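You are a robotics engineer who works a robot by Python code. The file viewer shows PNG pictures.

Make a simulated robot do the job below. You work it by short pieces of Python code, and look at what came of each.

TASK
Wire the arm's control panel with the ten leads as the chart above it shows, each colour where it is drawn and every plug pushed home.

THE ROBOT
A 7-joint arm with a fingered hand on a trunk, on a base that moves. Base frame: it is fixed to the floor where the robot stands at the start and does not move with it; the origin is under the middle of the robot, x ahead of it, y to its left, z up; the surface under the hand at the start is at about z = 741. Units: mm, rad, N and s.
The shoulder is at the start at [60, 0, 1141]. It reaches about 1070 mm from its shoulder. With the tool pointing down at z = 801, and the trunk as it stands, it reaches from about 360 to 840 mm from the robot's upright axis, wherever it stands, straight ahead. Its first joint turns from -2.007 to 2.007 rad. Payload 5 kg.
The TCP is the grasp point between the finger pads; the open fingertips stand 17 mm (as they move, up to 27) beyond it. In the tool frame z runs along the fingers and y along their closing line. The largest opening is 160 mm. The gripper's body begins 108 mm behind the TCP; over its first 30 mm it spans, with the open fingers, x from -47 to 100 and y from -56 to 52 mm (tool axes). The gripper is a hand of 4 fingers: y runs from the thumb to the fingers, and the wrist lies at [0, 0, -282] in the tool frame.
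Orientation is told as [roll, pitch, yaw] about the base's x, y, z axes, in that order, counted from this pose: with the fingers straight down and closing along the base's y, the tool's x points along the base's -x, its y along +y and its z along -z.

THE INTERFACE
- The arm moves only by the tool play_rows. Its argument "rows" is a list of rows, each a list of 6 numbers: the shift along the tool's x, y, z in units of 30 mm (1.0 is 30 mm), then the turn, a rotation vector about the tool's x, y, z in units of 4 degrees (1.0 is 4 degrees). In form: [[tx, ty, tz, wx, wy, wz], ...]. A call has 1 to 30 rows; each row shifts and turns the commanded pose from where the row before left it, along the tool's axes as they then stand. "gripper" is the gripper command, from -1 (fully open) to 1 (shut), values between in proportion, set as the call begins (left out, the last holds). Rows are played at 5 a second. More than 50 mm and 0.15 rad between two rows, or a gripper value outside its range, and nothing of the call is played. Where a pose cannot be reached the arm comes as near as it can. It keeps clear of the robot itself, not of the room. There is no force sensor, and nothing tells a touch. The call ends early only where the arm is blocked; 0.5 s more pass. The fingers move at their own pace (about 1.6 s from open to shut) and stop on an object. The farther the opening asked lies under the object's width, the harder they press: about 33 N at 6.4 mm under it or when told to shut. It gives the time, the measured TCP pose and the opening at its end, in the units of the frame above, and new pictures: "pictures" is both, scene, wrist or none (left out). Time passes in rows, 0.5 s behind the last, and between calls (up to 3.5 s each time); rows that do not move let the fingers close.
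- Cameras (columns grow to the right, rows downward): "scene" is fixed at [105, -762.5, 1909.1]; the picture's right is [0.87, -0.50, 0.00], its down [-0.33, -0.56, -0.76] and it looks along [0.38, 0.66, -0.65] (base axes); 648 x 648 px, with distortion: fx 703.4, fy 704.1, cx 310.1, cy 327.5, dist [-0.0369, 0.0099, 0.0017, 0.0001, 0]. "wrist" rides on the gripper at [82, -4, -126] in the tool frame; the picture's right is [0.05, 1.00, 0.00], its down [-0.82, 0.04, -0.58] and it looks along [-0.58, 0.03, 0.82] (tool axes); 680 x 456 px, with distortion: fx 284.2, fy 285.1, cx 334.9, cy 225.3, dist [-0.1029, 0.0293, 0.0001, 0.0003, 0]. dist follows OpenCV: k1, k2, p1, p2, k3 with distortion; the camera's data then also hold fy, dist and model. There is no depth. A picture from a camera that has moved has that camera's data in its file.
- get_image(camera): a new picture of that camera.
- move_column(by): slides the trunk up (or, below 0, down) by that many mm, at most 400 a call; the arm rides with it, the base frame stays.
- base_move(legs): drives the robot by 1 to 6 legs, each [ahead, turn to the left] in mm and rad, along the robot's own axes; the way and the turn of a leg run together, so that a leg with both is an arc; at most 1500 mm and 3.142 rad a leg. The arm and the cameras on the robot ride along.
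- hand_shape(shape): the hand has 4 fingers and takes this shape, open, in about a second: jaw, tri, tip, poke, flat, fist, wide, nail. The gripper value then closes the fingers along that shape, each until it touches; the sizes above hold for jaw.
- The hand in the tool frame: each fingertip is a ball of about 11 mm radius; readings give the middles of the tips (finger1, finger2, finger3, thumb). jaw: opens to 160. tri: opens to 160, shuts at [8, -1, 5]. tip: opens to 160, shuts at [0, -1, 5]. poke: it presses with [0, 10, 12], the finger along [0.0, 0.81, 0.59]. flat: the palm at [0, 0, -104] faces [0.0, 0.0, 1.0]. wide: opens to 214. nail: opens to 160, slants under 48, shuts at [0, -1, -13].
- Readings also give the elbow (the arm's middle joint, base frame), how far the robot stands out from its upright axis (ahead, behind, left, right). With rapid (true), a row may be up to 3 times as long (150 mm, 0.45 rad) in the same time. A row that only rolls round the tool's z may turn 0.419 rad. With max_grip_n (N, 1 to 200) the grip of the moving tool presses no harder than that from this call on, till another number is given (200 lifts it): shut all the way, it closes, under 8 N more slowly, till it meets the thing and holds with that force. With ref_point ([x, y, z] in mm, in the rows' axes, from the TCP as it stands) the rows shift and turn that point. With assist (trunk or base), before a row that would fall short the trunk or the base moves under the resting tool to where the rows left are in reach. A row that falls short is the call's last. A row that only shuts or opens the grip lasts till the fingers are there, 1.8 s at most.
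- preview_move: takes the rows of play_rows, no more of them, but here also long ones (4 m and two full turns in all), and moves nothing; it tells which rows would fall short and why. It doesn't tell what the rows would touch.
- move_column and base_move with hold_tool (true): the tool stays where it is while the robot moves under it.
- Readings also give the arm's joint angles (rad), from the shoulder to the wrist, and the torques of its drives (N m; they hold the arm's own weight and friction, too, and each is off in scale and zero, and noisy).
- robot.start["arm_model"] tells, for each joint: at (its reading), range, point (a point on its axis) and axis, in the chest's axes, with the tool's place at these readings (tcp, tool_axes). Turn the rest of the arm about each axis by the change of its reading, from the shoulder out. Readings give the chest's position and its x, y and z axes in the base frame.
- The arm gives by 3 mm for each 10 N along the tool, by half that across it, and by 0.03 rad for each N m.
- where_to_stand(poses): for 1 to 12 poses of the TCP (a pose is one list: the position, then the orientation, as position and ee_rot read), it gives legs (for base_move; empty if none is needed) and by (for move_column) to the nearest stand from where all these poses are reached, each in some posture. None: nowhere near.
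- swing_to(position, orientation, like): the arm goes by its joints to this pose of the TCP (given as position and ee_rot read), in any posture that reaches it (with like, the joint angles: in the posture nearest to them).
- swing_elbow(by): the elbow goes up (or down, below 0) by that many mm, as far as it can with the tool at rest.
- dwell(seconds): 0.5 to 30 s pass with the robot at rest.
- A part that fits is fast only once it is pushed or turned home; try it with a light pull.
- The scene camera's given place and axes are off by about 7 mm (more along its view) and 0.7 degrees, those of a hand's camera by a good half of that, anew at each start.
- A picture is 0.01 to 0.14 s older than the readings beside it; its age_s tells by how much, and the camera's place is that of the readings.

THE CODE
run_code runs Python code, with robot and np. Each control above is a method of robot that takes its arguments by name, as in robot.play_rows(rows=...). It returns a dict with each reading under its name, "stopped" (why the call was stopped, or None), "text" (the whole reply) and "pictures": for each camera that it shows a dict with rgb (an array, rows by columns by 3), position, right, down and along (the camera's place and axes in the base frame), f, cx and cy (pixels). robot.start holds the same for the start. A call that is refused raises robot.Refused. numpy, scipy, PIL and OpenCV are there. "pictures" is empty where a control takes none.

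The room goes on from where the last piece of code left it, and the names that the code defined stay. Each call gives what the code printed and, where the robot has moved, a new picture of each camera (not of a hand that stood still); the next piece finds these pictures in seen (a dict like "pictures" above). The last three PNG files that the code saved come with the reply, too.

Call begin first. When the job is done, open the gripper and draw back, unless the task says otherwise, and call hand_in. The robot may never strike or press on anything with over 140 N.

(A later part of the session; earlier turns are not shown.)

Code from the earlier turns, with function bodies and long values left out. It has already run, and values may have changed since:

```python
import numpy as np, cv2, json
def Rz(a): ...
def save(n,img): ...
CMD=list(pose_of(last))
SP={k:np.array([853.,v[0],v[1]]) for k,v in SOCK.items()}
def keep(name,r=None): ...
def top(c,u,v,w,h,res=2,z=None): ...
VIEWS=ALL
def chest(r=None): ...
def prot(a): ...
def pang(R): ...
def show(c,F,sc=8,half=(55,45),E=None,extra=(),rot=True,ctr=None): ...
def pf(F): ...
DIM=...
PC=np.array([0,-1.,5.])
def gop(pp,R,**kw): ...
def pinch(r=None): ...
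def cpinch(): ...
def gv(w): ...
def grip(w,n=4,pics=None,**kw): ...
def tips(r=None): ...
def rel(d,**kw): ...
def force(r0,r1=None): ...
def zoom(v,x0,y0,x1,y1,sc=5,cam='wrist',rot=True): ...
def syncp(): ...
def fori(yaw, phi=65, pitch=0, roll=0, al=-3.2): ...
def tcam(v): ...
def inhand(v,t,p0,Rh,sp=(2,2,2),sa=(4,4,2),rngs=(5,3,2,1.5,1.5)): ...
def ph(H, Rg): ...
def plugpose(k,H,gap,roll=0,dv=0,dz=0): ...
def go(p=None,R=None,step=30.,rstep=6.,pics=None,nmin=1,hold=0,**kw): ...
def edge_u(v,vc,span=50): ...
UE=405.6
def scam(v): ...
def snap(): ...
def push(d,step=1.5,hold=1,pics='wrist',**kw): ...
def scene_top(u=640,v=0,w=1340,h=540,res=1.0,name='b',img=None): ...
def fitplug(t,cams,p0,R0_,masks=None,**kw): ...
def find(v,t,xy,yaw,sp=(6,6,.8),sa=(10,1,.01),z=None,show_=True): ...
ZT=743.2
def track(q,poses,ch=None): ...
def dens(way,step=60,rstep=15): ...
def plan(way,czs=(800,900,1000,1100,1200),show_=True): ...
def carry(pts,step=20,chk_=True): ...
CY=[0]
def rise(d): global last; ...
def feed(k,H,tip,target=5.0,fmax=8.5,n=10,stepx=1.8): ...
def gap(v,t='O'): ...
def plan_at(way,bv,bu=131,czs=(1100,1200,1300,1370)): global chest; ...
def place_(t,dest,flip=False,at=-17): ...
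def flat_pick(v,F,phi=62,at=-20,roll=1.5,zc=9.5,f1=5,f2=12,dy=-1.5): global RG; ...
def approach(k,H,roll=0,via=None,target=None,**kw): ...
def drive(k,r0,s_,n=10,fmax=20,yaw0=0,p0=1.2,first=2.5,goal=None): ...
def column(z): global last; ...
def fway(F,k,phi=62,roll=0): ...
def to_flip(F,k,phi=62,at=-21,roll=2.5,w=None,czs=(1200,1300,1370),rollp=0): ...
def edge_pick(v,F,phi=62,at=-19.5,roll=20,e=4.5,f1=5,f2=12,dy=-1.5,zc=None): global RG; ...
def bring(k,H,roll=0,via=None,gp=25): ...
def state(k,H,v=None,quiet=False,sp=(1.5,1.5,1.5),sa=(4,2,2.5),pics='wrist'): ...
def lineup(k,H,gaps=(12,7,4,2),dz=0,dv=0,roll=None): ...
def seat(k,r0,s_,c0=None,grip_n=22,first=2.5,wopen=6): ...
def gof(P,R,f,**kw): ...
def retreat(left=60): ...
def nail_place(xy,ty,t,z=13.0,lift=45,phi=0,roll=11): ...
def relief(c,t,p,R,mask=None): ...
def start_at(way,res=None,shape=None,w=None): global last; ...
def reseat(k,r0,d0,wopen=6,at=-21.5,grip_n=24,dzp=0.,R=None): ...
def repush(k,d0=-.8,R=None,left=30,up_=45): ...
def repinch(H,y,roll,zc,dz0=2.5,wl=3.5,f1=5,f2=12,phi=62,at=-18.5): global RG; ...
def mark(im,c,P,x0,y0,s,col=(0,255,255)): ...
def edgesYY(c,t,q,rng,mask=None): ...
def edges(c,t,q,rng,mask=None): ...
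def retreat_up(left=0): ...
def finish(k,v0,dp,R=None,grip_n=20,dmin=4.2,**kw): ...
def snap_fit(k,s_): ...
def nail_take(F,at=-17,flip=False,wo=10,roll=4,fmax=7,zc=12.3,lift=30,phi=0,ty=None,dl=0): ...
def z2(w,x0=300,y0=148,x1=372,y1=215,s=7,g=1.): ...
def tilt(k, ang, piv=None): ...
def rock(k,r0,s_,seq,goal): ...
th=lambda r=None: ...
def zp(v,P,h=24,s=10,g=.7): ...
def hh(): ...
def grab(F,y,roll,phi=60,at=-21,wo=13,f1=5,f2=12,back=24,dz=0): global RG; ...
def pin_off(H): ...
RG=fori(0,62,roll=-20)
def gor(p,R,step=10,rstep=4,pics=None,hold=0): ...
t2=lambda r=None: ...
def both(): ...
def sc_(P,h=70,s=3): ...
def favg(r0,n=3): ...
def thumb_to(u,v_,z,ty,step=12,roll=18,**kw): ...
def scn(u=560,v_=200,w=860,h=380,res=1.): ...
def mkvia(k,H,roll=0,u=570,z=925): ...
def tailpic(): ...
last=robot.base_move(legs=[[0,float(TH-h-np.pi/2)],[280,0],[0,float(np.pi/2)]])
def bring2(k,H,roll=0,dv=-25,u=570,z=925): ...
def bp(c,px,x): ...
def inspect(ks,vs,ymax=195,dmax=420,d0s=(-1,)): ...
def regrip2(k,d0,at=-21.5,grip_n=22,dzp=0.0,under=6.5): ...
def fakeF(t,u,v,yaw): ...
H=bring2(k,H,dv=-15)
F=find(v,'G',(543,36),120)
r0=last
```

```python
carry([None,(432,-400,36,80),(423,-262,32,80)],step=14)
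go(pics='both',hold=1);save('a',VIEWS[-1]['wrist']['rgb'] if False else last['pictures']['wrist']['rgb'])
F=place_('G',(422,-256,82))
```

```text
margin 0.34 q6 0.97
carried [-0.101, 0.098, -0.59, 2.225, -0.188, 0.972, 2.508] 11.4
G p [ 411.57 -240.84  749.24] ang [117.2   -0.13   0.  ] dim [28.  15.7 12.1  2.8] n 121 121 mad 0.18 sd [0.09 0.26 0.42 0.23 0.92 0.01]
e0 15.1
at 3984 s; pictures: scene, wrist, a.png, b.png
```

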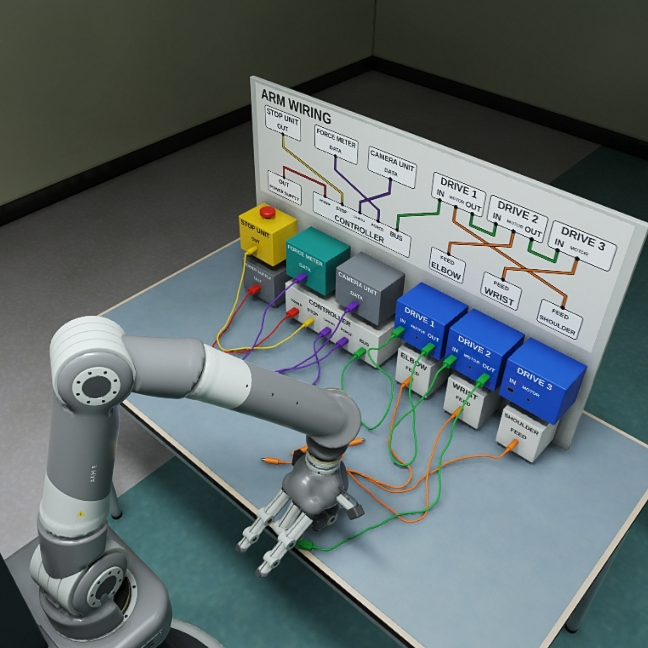

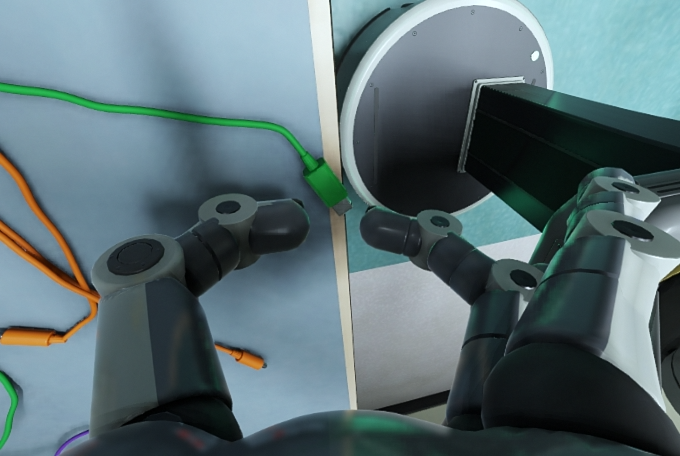

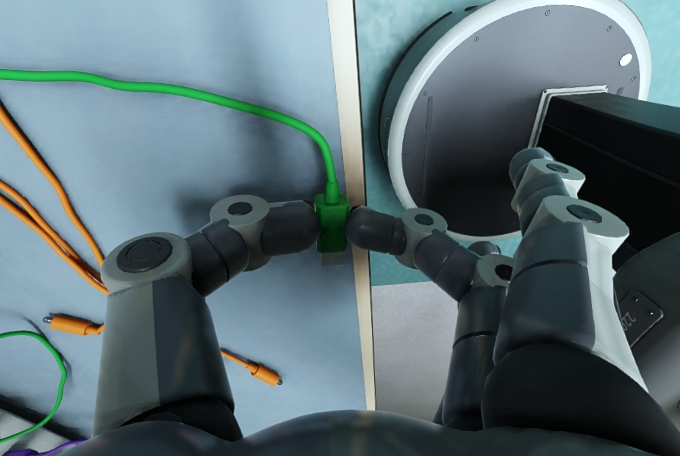

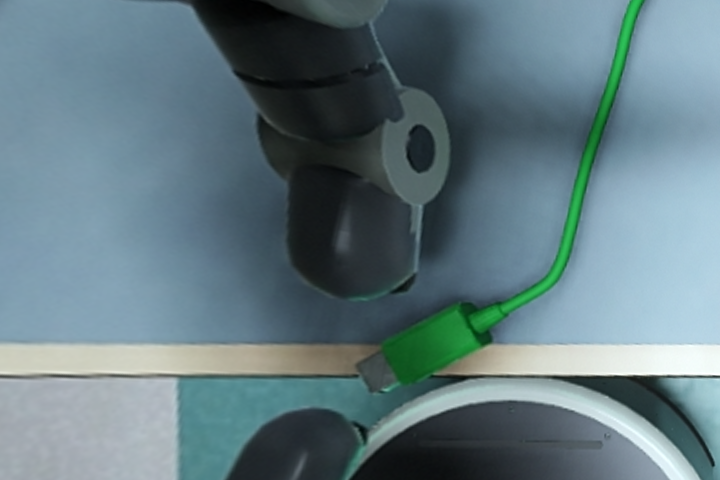

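```python
k='D3IN'
F_=dict(F,R=prot([110,0,0]))
way=fway(F_,k,62,-15);res=plan(way,(1300,1370))
start_at(way,res,'tip',36)
c=F['p']-21*F['R'][:,0]
gop(np.r_[c[:2],ZT+45],fori(110,62,roll=-8),pics='both',hold=2);v=keep('pre')
F=find(v,'G',F['p'],117)
save('a',show(v['cam'],F,5,E=F['E'][0],rot=False))
```

```text
plan cz 1300 margin 0.71 q6min 0.81 [ 0.83  1.29 -0.    1.45 -2.08 -1.76  2.01] [ 0.43  1.26 -0.    1.44 -0.14 -0.81  1.62]
plan cz 1370 margin 0.72 q6min 0.83 [ 0.83  1.46 -0.    1.3  -2.09 -1.74  1.99] [ 0.43  1.43 -0.    1.29 -0.12 -0.83  1.62]
swing [0.838, 1.293, 0.005, 1.447, -2.087, -1.763, 2.012] chest 1301.3
G p [ 414.45 -242.    749.41] ang [117.44  -0.08   0.  ] dim [28.  15.7 12.1  2.8] n 107 103 mad 0.16 sd [0.09 0.34 0.54 0.29 0.94 0.01]
at 4003 s; pictures: scene, wrist, a.png
```

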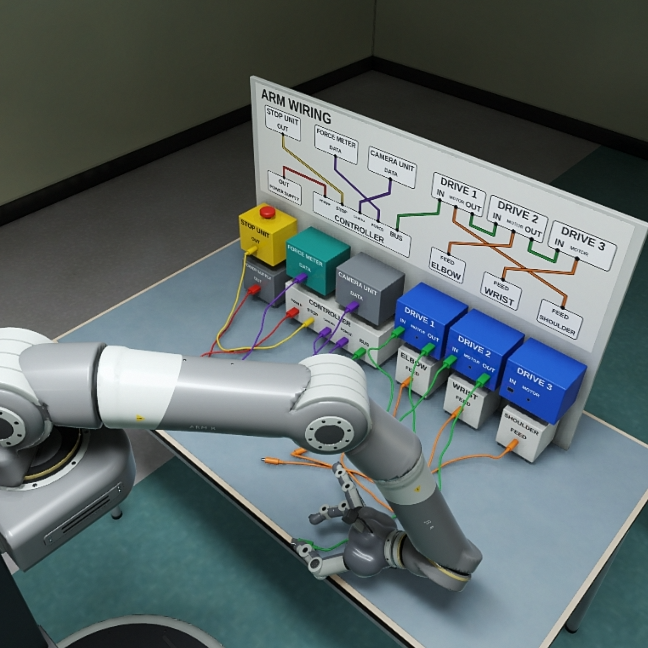

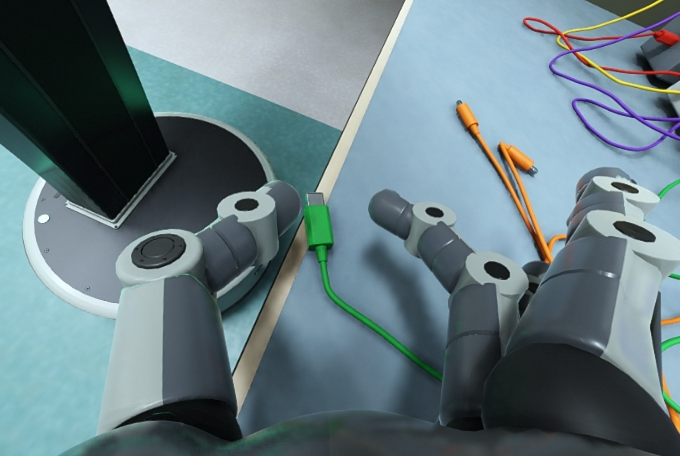

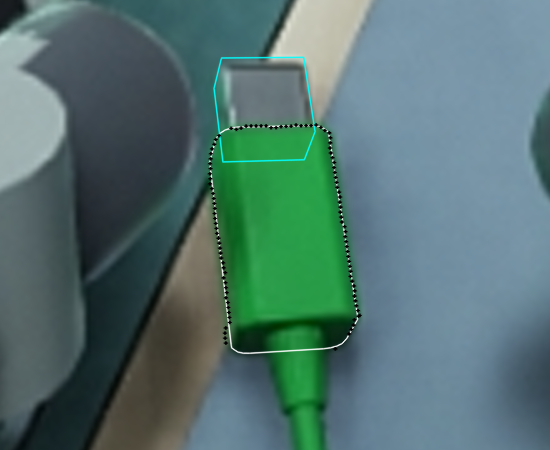

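```python
ue_=edge_u(v,F['p'][1]+25,30)[1];print(ue_)
UE0=UE
if abs(ue_-UE)<4.5: UE=ue_
try: H=edge_pick(v,F,roll=19,e=6.5,at=-23.5,dy=-6)
finally: UE=UE0
print(pin_off(H))
```

```text
409.0833333333333
edge 409.1 e0 16.2 shift -10.9
down 4.2/4.9 [-0.26  0.4   0.12] [82.23 15.09 29.62 -7.27] off [ 1.21 -2.78]
shut 12.7 6.3 [-1.79  0.44  4.06] gap 6.9
up 0.0 gap 0.0
in hand: front [24.5  0.  -0.5] ang [ 6. -0. -0.] n 0 0 mad 9.00 sd [3.  3.  1.5 5.  2.  6. ]
[(-0.0, 0), (-9.5, 0), (-19.0, 0), (-0.0, 0), (-9.5, 0), (-19.0, 0)]
Traceback (most recent call last):
  File "code318", line 4, in <module>
    try: H=edge_pick(v,F,roll=19,e=6.5,at=-23.5,dy=-6)
           ~~~~~~~~~^^^^^^^^^^^^^^^^^^^^^^^^^^^^^^^^^^
  File "code146", line 27, in edge_pick
    if H['inl']<25: raise RuntimeError('lost')
                    ^^^^^^^^^^^^^^^^^^^^^^^^^^
RuntimeError: lost
at 4016 s; pictures: scene, wrist, a.png
```

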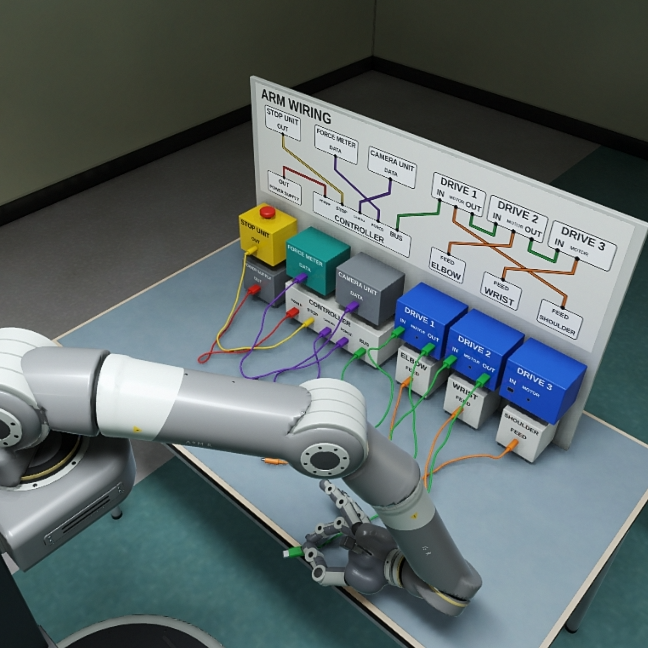

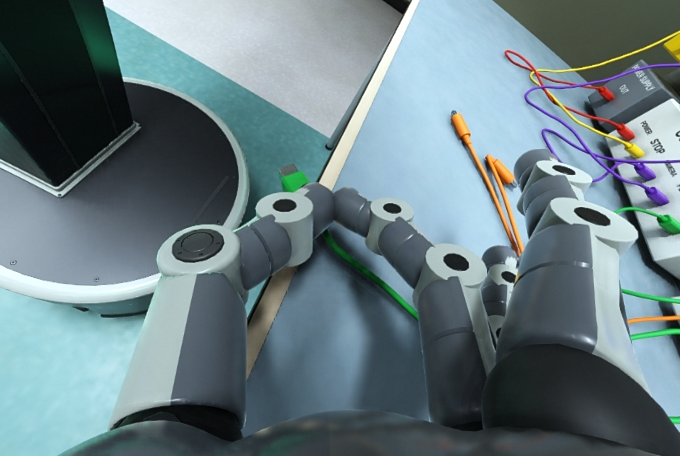

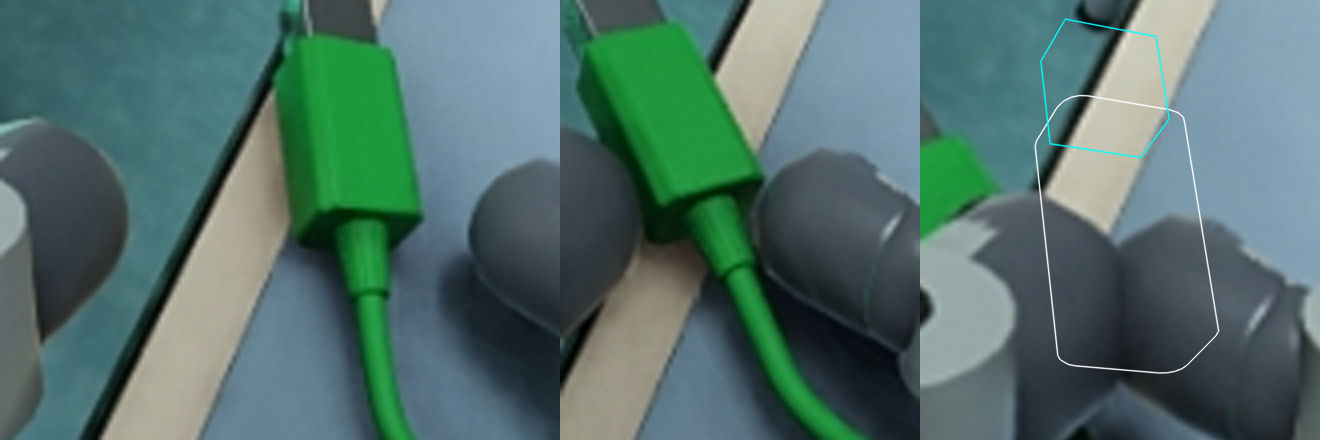

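```python
syncp();rel([0,0,15],step=6)
go(pics='both',hold=4,gripper=gv(50),max_grip_n=200);v=keep('x')
save('a',zoom(v,250,120,420,280,5,rot=False))
save('b',top(v['cam'],420,-260,200,160,4))
print(pinch(),pang(CMD[1]@fori(0,62).T))
```

```text
[ 415.11 -269.97  790.11] [111.44  -0.   -19.  ]
at 4019 s; pictures: scene, wrist, a.png, b.png
```

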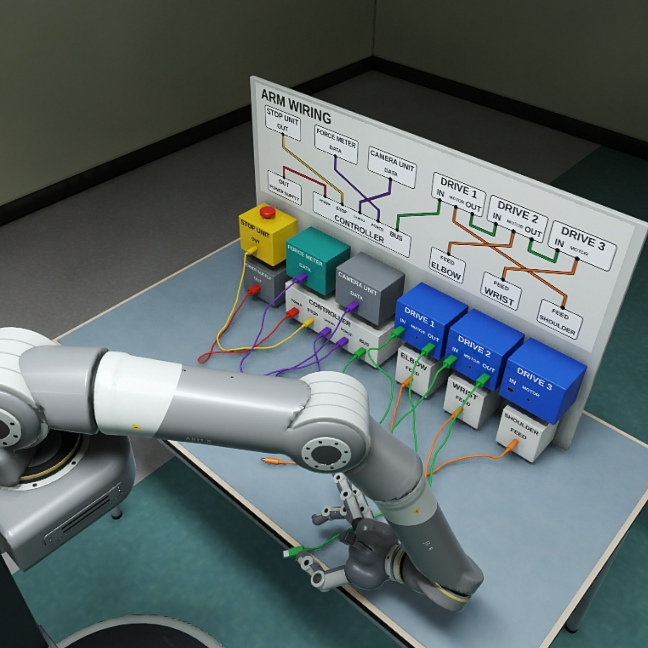

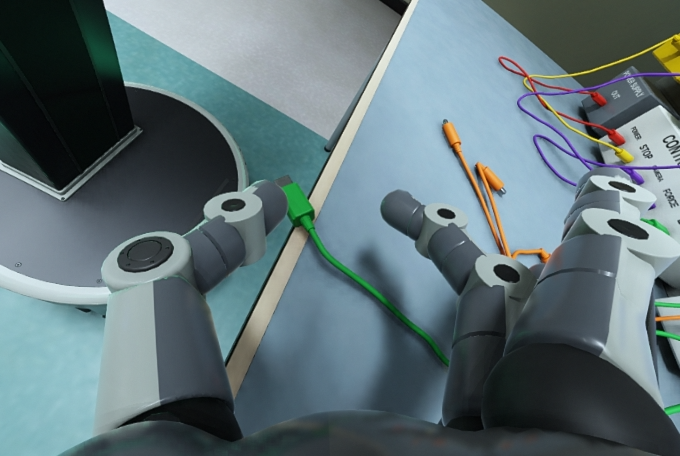

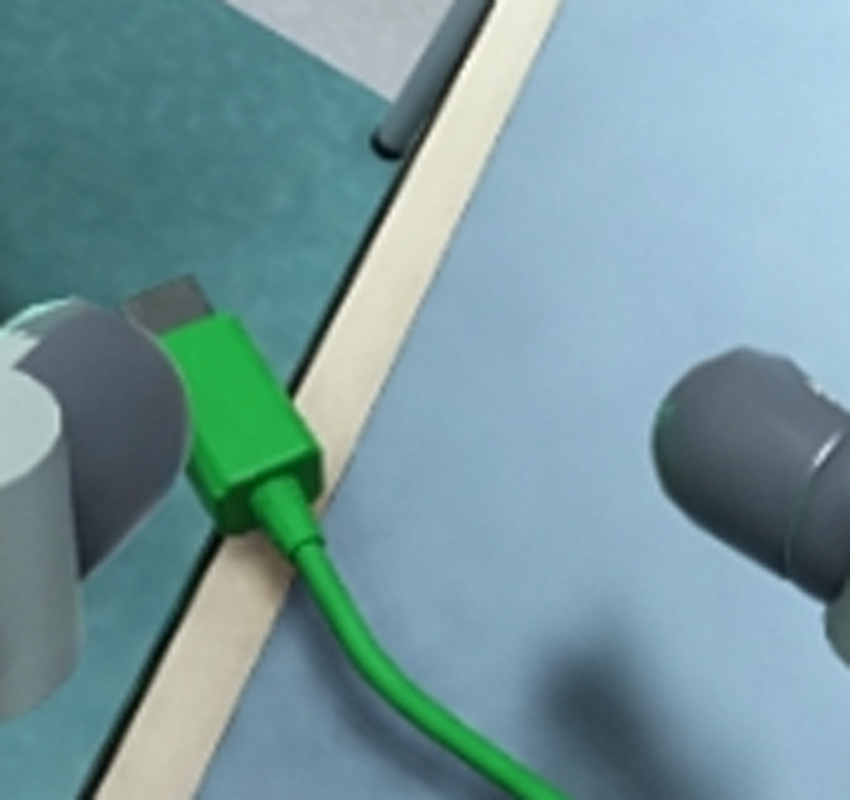

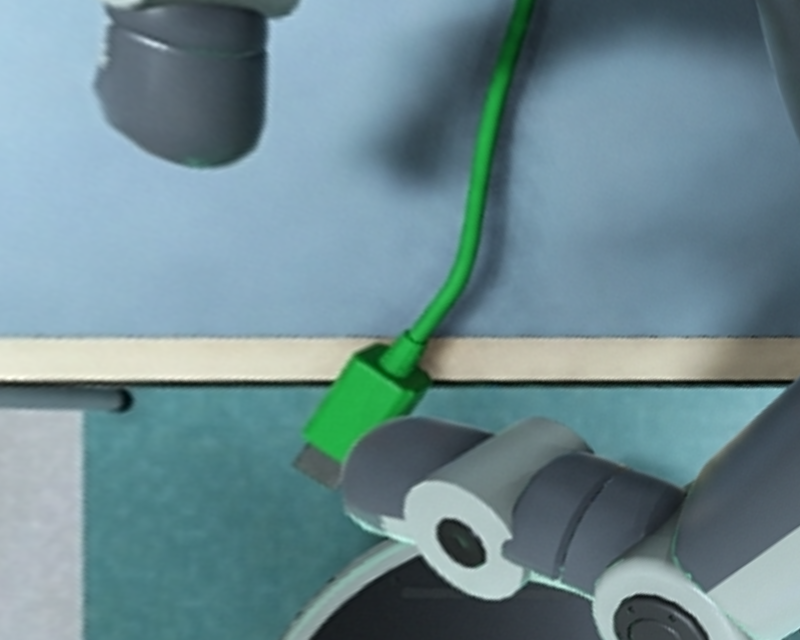

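```python
vs=[]
print(track(np.array(last['joint angles']),dens([(CMD[0],CMD[1]),(np.array([400,-252,ZT+45])-fori(135,60,roll=-15)@PC,fori(135,60,roll=-15))]),chest())[:2])
gop([403,-255,ZT+48],fori(125,60,roll=-10),step=10,rstep=4,pics='wrist',hold=2);vs.append(keep('x'))
gop([402,-252,ZT+36],fori(135,55,roll=-22),step=10,rstep=4,pics='both',hold=2);vs.append(keep('x'))
Fs=[fitplug('G',[w['cam'] for w in vs],np.array([389,-243,ZT+z]),prot([y,p,r]),sp=(5,5,3),sa=(8,8,10),rngs=(10,7,5,3,2)) for y in (135,145) for p,z in ((5,4),(15,0)) for r in (0,-15)]
F=max(Fs,key=lambda F:F['inl']-100*F['mad']);pf(F);print([(f['inl'],np.round(pang(f['R']))) for f in Fs])
save('a',np.hstack([show(w['cam'],F,6,(45,45),E=F['E'][i],rot=False) for i,w in enumerate(vs)]));print(last['joint angles'])
```

```text
(np.float64(0.5787323118887775), np.float64(1.800669125878534))
G p [ 389.27 -242.06  741.8 ] ang [134.66 -17.79 -20.13] dim [28.  15.7 12.1  2.8] n 224 191 mad 0.19 sd [0.13 0.24 0.43 0.48 1.   0.93]
[(186, array([135., -18., -21.])), (191, array([134., -18., -21.])), (189, array([135., -18., -20.])), (190, array([135., -18., -21.])), (191, array([135., -18., -20.])), (189, array([135., -18., -21.])), (187, array([135., -17., -20.])), (186, array([135., -17., -21.]))]
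[0.696, 1.552, -0.031, 1.164, -2.251, -1.738, 1.752]
at 4022 s; pictures: scene, wrist, a.png
```

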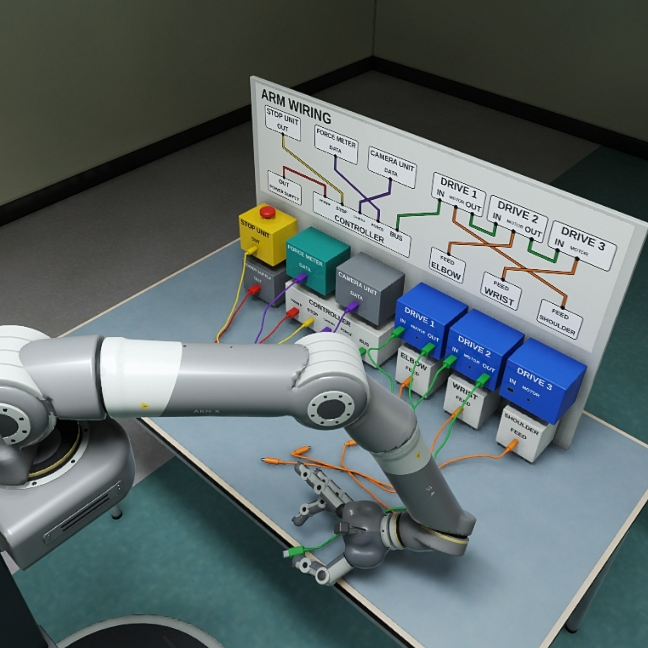

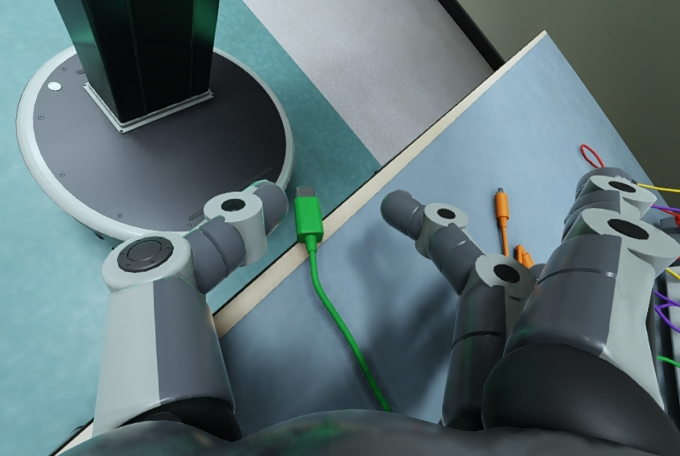

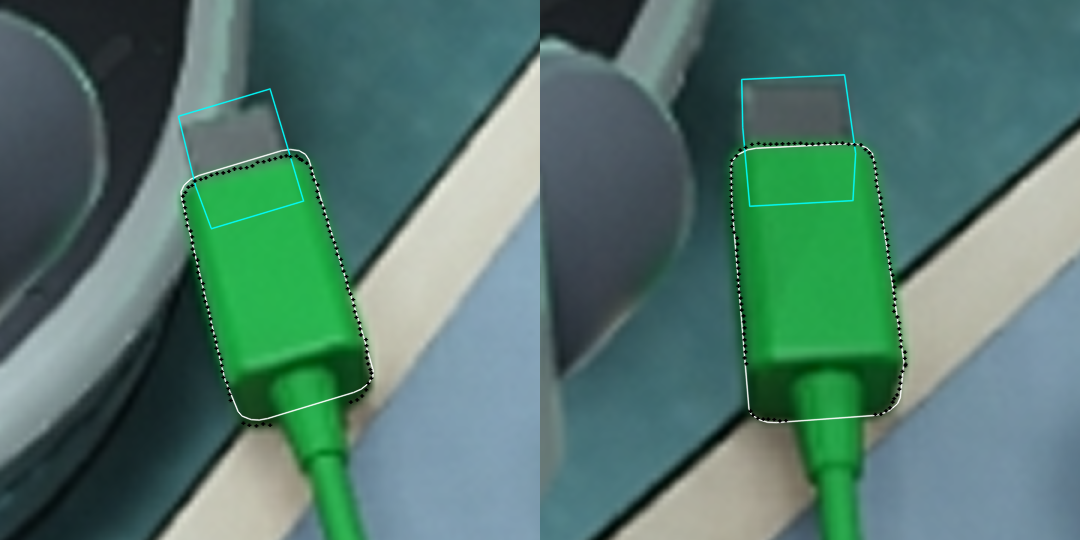

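```python
def grab2(F,phi=62,at=-20,wo=13,f1=5,f2=12,back=22,dn=0,dy=-1.):
    global RG
    t=F['t'];W=DIM[t][1];n=F['R'][:,2];tgt=F['p']+at*F['R'][:,0]+dn*n;RG=fori(0,phi);R=F['R']@Rz(dy)@RG
    off=cpinch()-pinch()
    mg,s6,qs=track(np.array(last['joint angles']),dens([(CMD[0],CMD[1]),(tgt-R@PC,R)]),chest());print('margin %.2f %.2f'%(mg,s6));assert mg>.05
    gop(tgt+off+back*n+[0,0,4],R,step=8,rstep=4,hold=2,gripper=gv(W+wo),pics='wrist');r0=last;w=keep('x')
    F2=fitplug(t,[w['cam']],F['p'],F['R'],sp=(1.5,1.5,.8),sa=(2,2,2),rngs=(4,3,2,1.5));pf(F2)
    if F2['inl']>60: tgt=F2['p']+at*F2['R'][:,0]+dn*n
    d=tgt+8*n-pinch();push(d,step=4,hold=1,pics=None)
    d=tgt-pinch();push(d,step=2.5,hold=1,pics=None)
    d=tgt-pinch();a=push(d*.7,step=2.5,hold=1);print('off',pinch()-tgt,force(r0),tips()[:,2]-ZT)
    Ha=inhand(a,t,RG.T@np.array([-at,0,0])+PC,RG.T,sp=(3,3,1.5),sa=(5,4,4),rngs=(7,5,3,2,1.5,1.5));ph(Ha,RG)
    return a,r0
def shut2(a,r0,t,at=-20,f1=5,f2=12,lift=(0,0,27)):
    W=DIM[t][1]
    push(0,hold=2,pics=None,gripper=gv(W+6))
    push(0,hold=8,pics='wrist',gripper=1.,max_grip_n=f1);b=VIEWS[-1];print('shut',last['opening'],force(r0),'gap %.1f'%gap(b,t))
    push(lift,step=4,hold=0,pics=None);syncp();grip(None,3,max_grip_n=f2,pics='both');c=keep('x');print('up',last['opening'],'gap %.1f'%gap(c,t))
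    Hs=[inhand(c,t,RG.T@np.array([x0,0,-.5])+PC,RG.T@prot([1.5,pp,0]),sp=(3,3,1.5),sa=(5,4,.1 if t in 'OY' else 6),rngs=(7,5,3,2,1.5,1.5)) for x0 in (-at+1,-at-3,-at-7) for pp in (0,7)]
    H=max(Hs,key=lambda h:h['inl']-20*h['mad']);ph(H,RG)
    save('a',np.hstack([zoom(a,260,150,400,260,4,rot=False)[:440],zoom(b,290,150,380,260,4,rot=False),show(tcam(c),H,5,(40,44),E=H['E'][0],rot=False)]))
    return H
a,r0=grab2(F,at=-21)
save('a',zoom(a,260,140,400,260,6,rot=False))
```

```text
margin 0.43 1.38
G p [ 389.37 -241.61  741.17] ang [134.47 -18.18 -20.46] dim [28.  15.7 12.1  2.8] n 122 122 mad 0.07 sd [0.14 0.26 0.48 0.21 1.71 0.86]
off [0.16 1.57 0.39] [-0.01 -0.46 -0.42] [84.24 13.69 43.02 -4.41]
in hand: front [21.71  0.54 -0.78] ang [ 1.09  1.75 -1.01] n 137 135 mad 0.20 sd [0.47 0.07 0.44 0.27 2.33 1.14]
at 4026 s; pictures: scene, wrist, a.png
```

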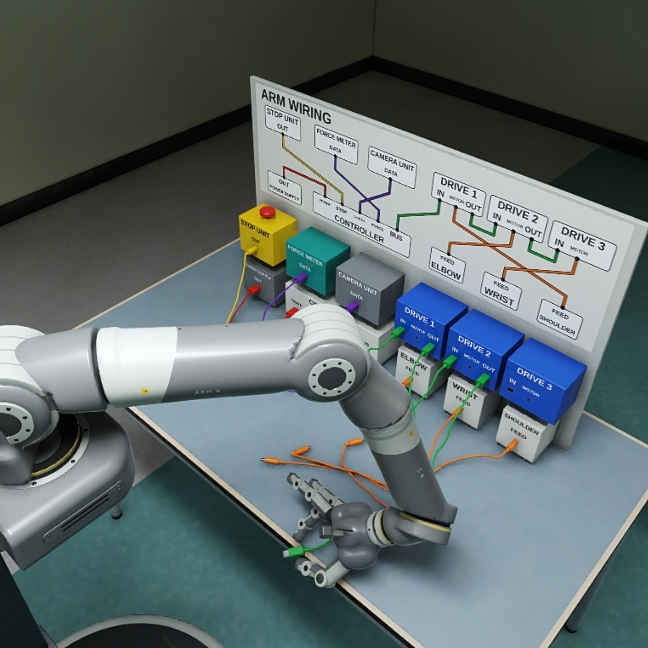

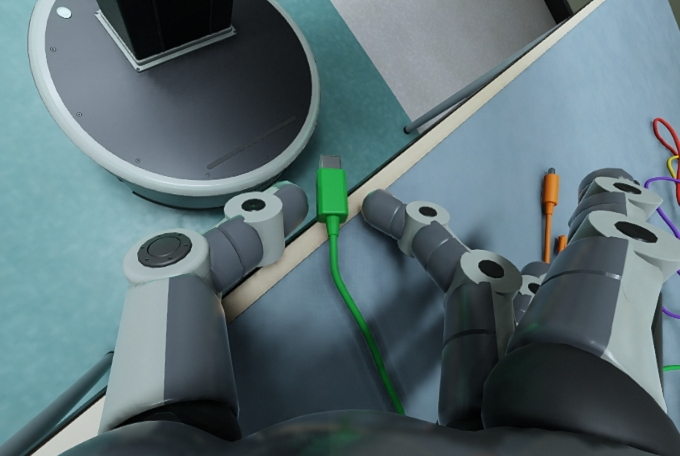

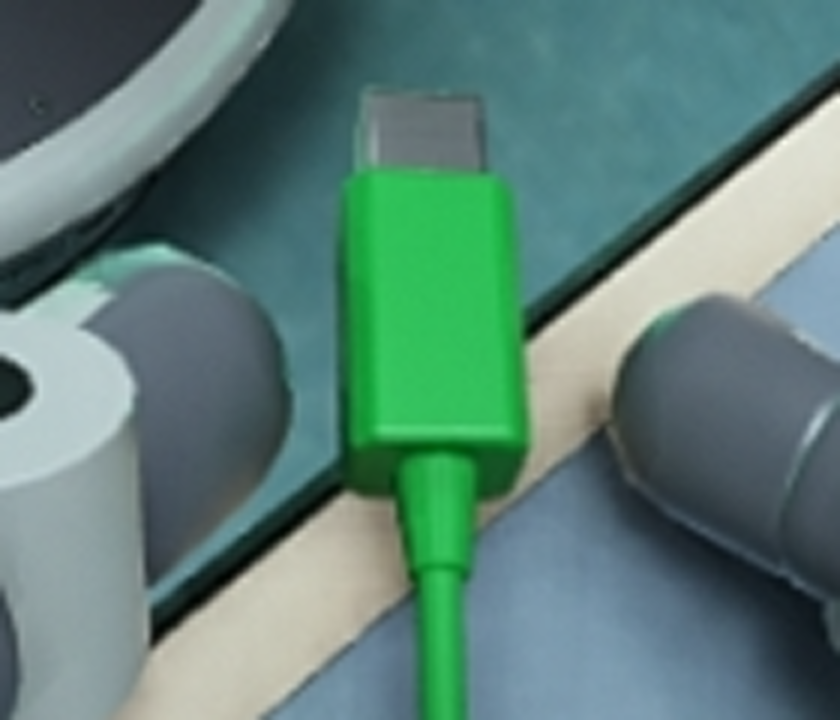

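```python
a=push(F['R']@np.array([.9,.6,-.7]),hold=1)
H=shut2(a,r0,'G',at=-21,lift=(6,0,27));print(pin_off(H))
```

```text
shut 11.6 [-0.02 -0.26  0.15] gap 14.7
up 11.0 gap 14.5
in hand: front [20.17 -0.09  0.64] ang [ 2.57  2.26 -1.51] n 83 83 mad 0.19 sd [0.56 0.08 0.44 0.4  3.31 1.28]
[-0.   -0.99 -0.18]
at 4033 s; pictures: scene, wrist, a.png
```

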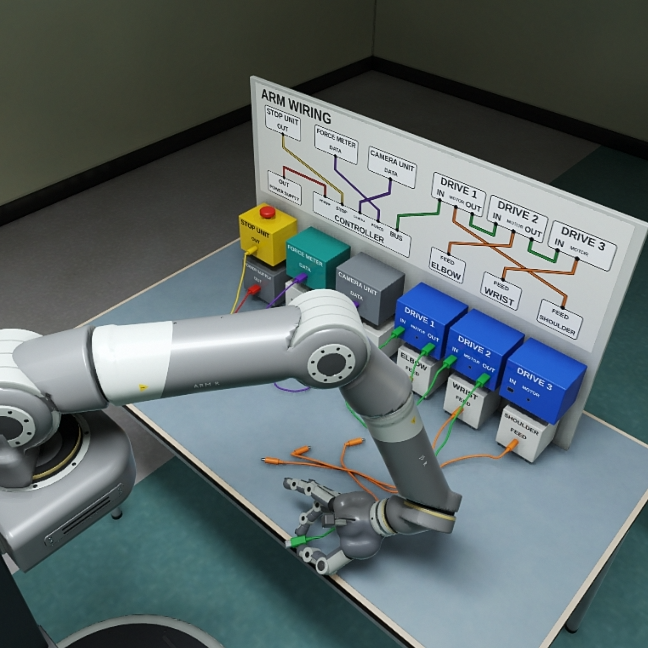

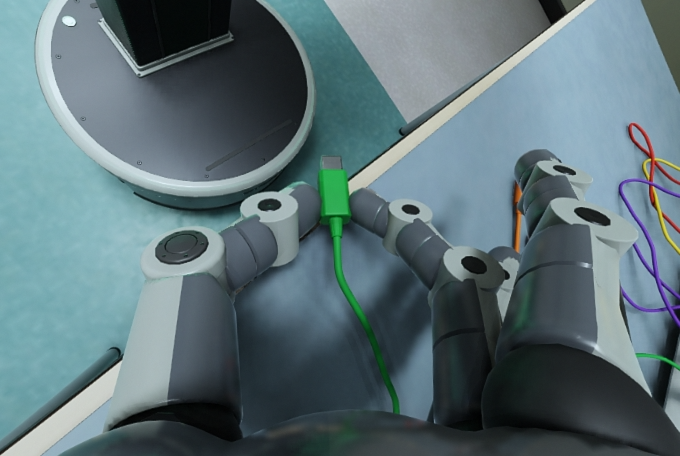

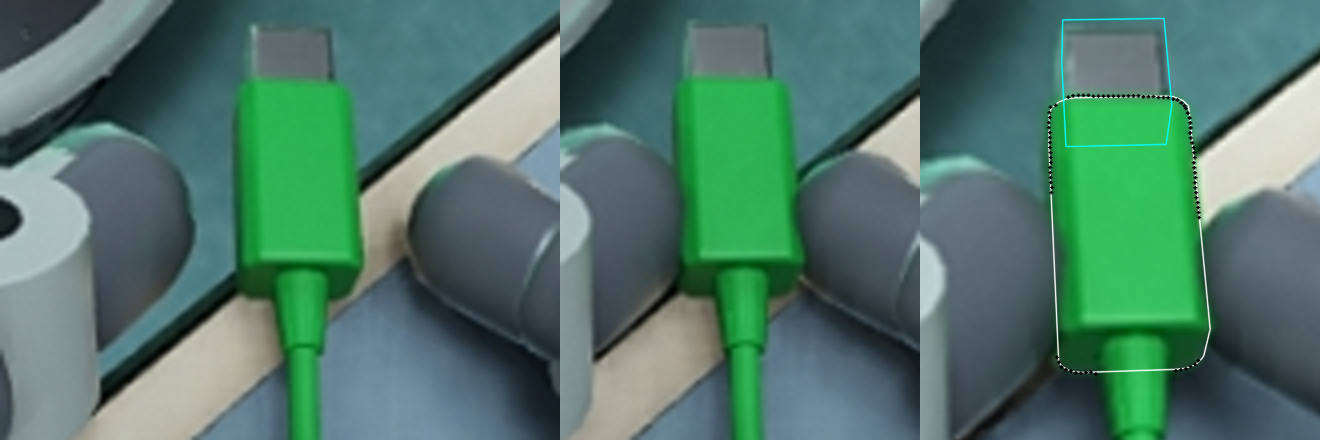

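```python
def trip(way,t,step=14,rstep=4,pics='both'):
    W_=[(np.array(p,float)-R@PC,R) for p,R in way]
    mg,s6,qs=track(np.array(last['joint angles']),dens([(CMD[0],CMD[1])]+W_),chest());print('margin %.2f q6 %.2f'%(mg,s6),qs[-1]);assert mg>.05 and s6>.2
    ims=[]
    for p,R in W_:
        go(p,R,step=step,rstep=rstep,pics=pics);w=keep('m');g=gap(w,t);print('gap %.1f'%g,end=' ')
        ims.append(np.hstack([w['wrist']['rgb']]+([cv2.resize(w['scene']['rgb'][250:620,250:620],(456,456))] if 'scene' in w else [])))
        if g<2: break
    save('a',np.vstack(ims[-3:]))
    if g<2: raise RuntimeError('lost')
trip([([450,-270,ZT+90],fori(130,62,-15,-20)),([490,-305,ZT+165],fori(100,62,-8,-20)),([525,-370,ZT+190],fori(55,62,0,-20))],'G')
```

```text
margin 0.44 q6 1.40 [ 1.06  1.15  0.    1.69 -1.5  -1.45  1.89]
gap 14.4 gap 14.4 gap 14.7
at 4040 s; pictures: scene, wrist, a.png
```

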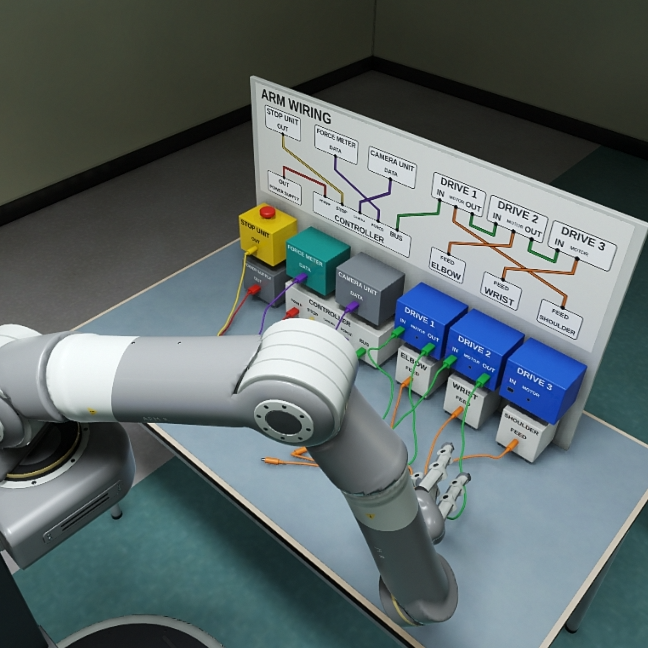

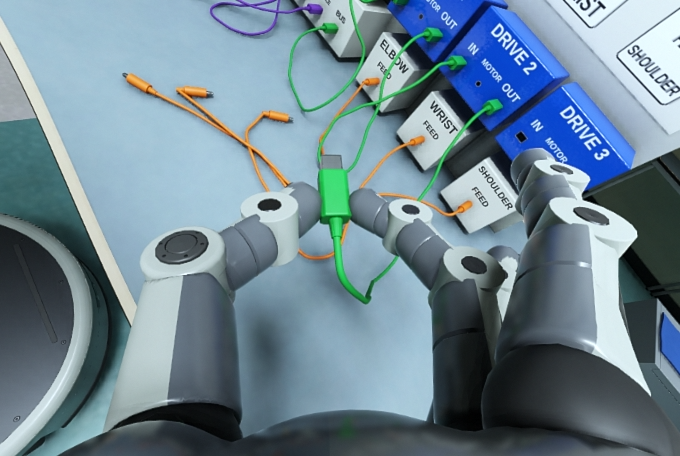

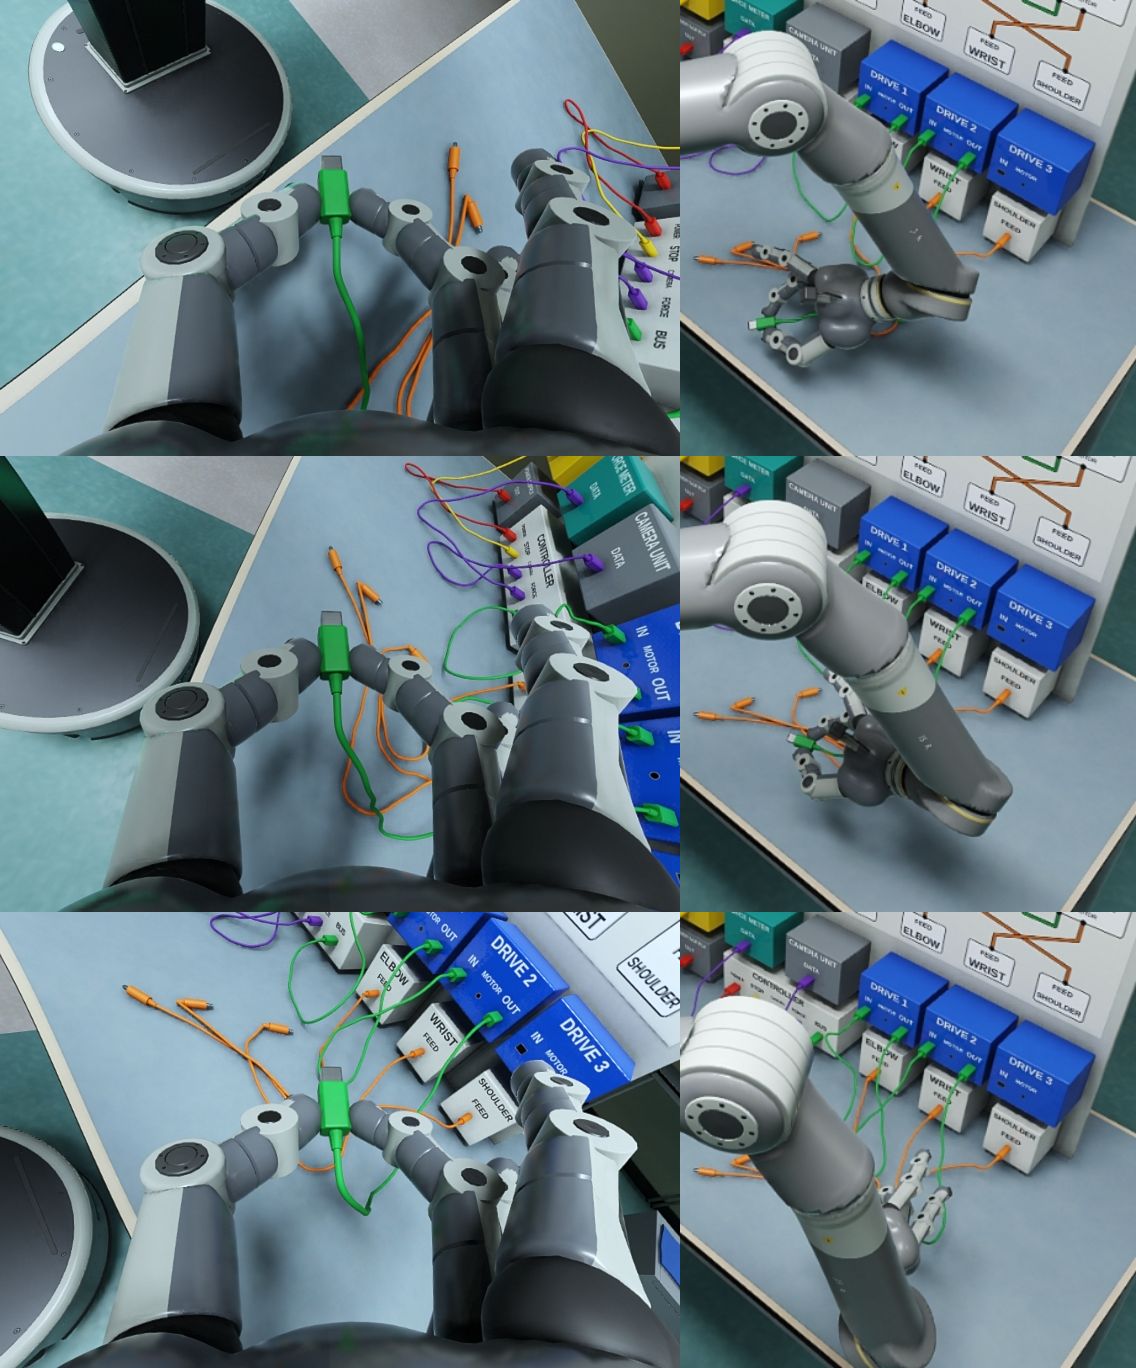

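```python
trip([([590,-415,ZT+195],fori(20,62,0,-12)),([660,-420,ZT+192],fori(0,62,0,0))],'G')
w=snap();H=inhand(w,'G',H['p'],H['R'],sp=(2,2,1.5),sa=(6,3,6),rngs=(5,3,2,1.5,1.5));ph(H,RG)
p1,R1=plugpose(k,H,25,0);dv=-25
go(p1+[-70,dv,14],R1,step=14,rstep=4);go(p1+[-12,dv*.8,4],R1,step=12);go(p1,R1,step=6,hold=1,pics='both');w=keep('m')
print(gap(w,'G'),pang(R1@fori(0,62).T),last['joint angles'])
```

```text
margin 0.65 q6 1.13 [ 0.76  1.07  0.    1.91 -0.47 -1.13  1.98]
gap 14.4 gap 13.8 in hand: front [20.3  -0.36  0.67] ang [ 3.04  1.95 -1.33] n 82 80 mad 0.18 sd [0.48 0.08 0.44 0.3  2.65 1.27]
14.050906424583042 [-2.99 -2.01  1.23] [0.784, 1.255, 0.375, 1.543, -0.354, -0.646, 1.573]
at 4049 s; pictures: scene, wrist, a.png
```

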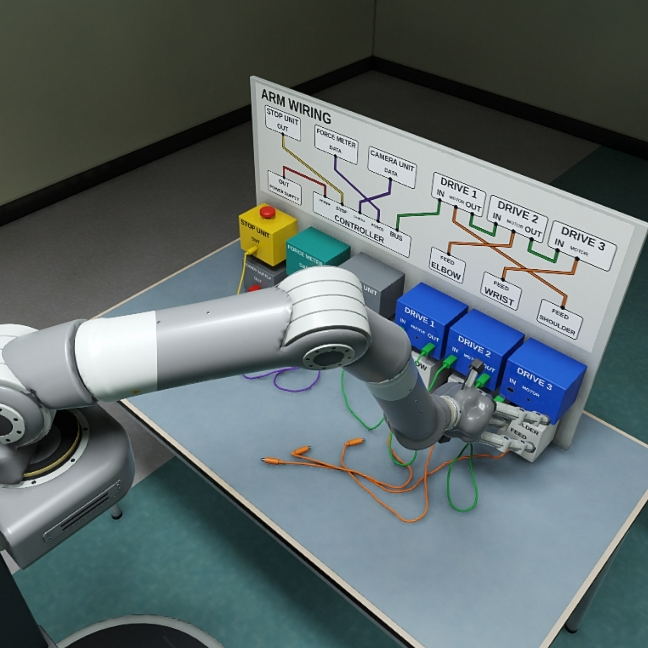

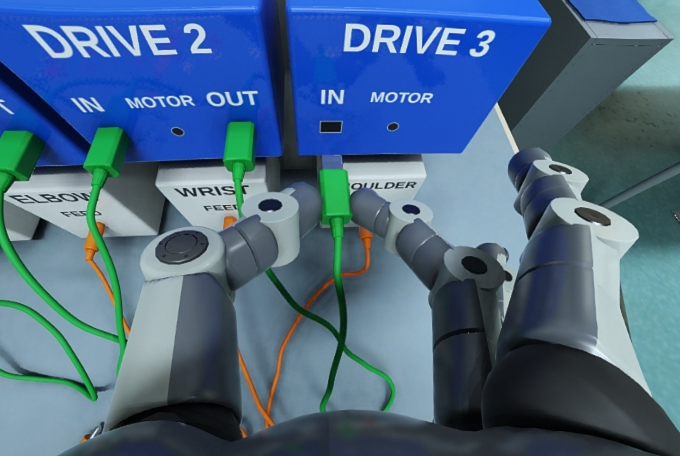

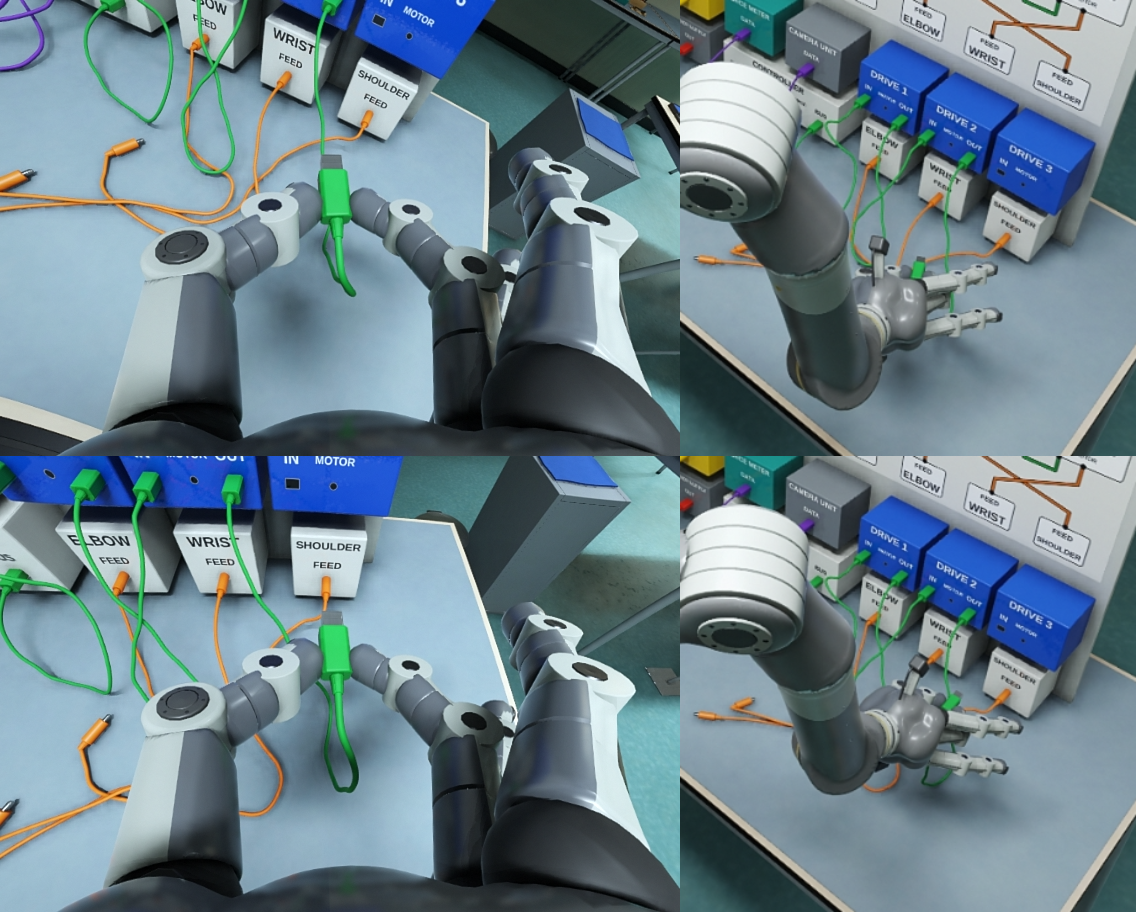

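```python
v0,H1,tip,Rw=lineup(k,H,dz=.5)
print('f1clear %.1f'%(SP[k][0]-tips()[0,0]-11),'gap %.1f'%gap(v0,'G'),tips()-SP[k])
assert abs(tip[1])<1 and abs(tip[2]-.5)<1.3
dp,f0=feed(k,H1,tip-[0,0,.5],target=7.5,fmax=8.5,n=12)
```

```text
tip [-24.89   0.79   0.45] ang [ 0.03  0.23 -0.05] | hand [20.23 -0.35  0.73] [ 3.02  1.95 -1.43] inl 81 4 marks 15
tip [-4.52  0.38  0.46] ang [-0.08 -0.47  0.62] | hand [20.22 -0.42  0.84] [ 2.89  2.26 -1.82] inl 81 4 marks 11
tip [-1.29 -0.7   0.27] ang [-0.08 -0.41  0.9 ] | hand [20.17 -0.41  0.92] [ 2.86  2.17 -1.54] inl 82 4 marks 10
f1clear 20.3 gap 14.1 [[-31.29 -98.4   26.49]
 [-34.3  -17.1   -0.31]
 [-61.98 -96.64 -25.3 ]
 [-33.96  17.64   1.13]]
F, Fv, depth, v, z, yaw, pitch, open, f1clear
[[ -1.1   0.3   0.4  -0.1   1.3  -0.2  -0.7  10.9  19.7]
 [ -2.3   0.4   1.3  -0.5   0.4  -2.5  -0.4  10.7  18.1]
 [ -4.9   0.9   1.7  -0.4   0.4  -2.3  -0.7  10.8  15.1]
 [ -4.2   0.    2.4  -0.2   0.2  -2.1  -1.   11.   13.9]
 [ -6.9   0.9   3.3  -0.2   0.5  -1.6  -1.1  11.   12.5]
 [ -5.9   1.6   5.5  -0.2   0.7  -0.6  -0.8  11.    8.5]
 [ -7.8   1.5   6.1  -0.3   0.2  -0.   -0.9  11.1   8.9]
 [ -8.4   1.3   6.6  -0.3   0.4   0.2  -1.   11.7   8.7]
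 [-11.8   1.7   7.3  -0.2   0.2   0.3  -1.2  11.8   7.8]]
at 4059 s; pictures: scene, wrist, a.png, b.png
```

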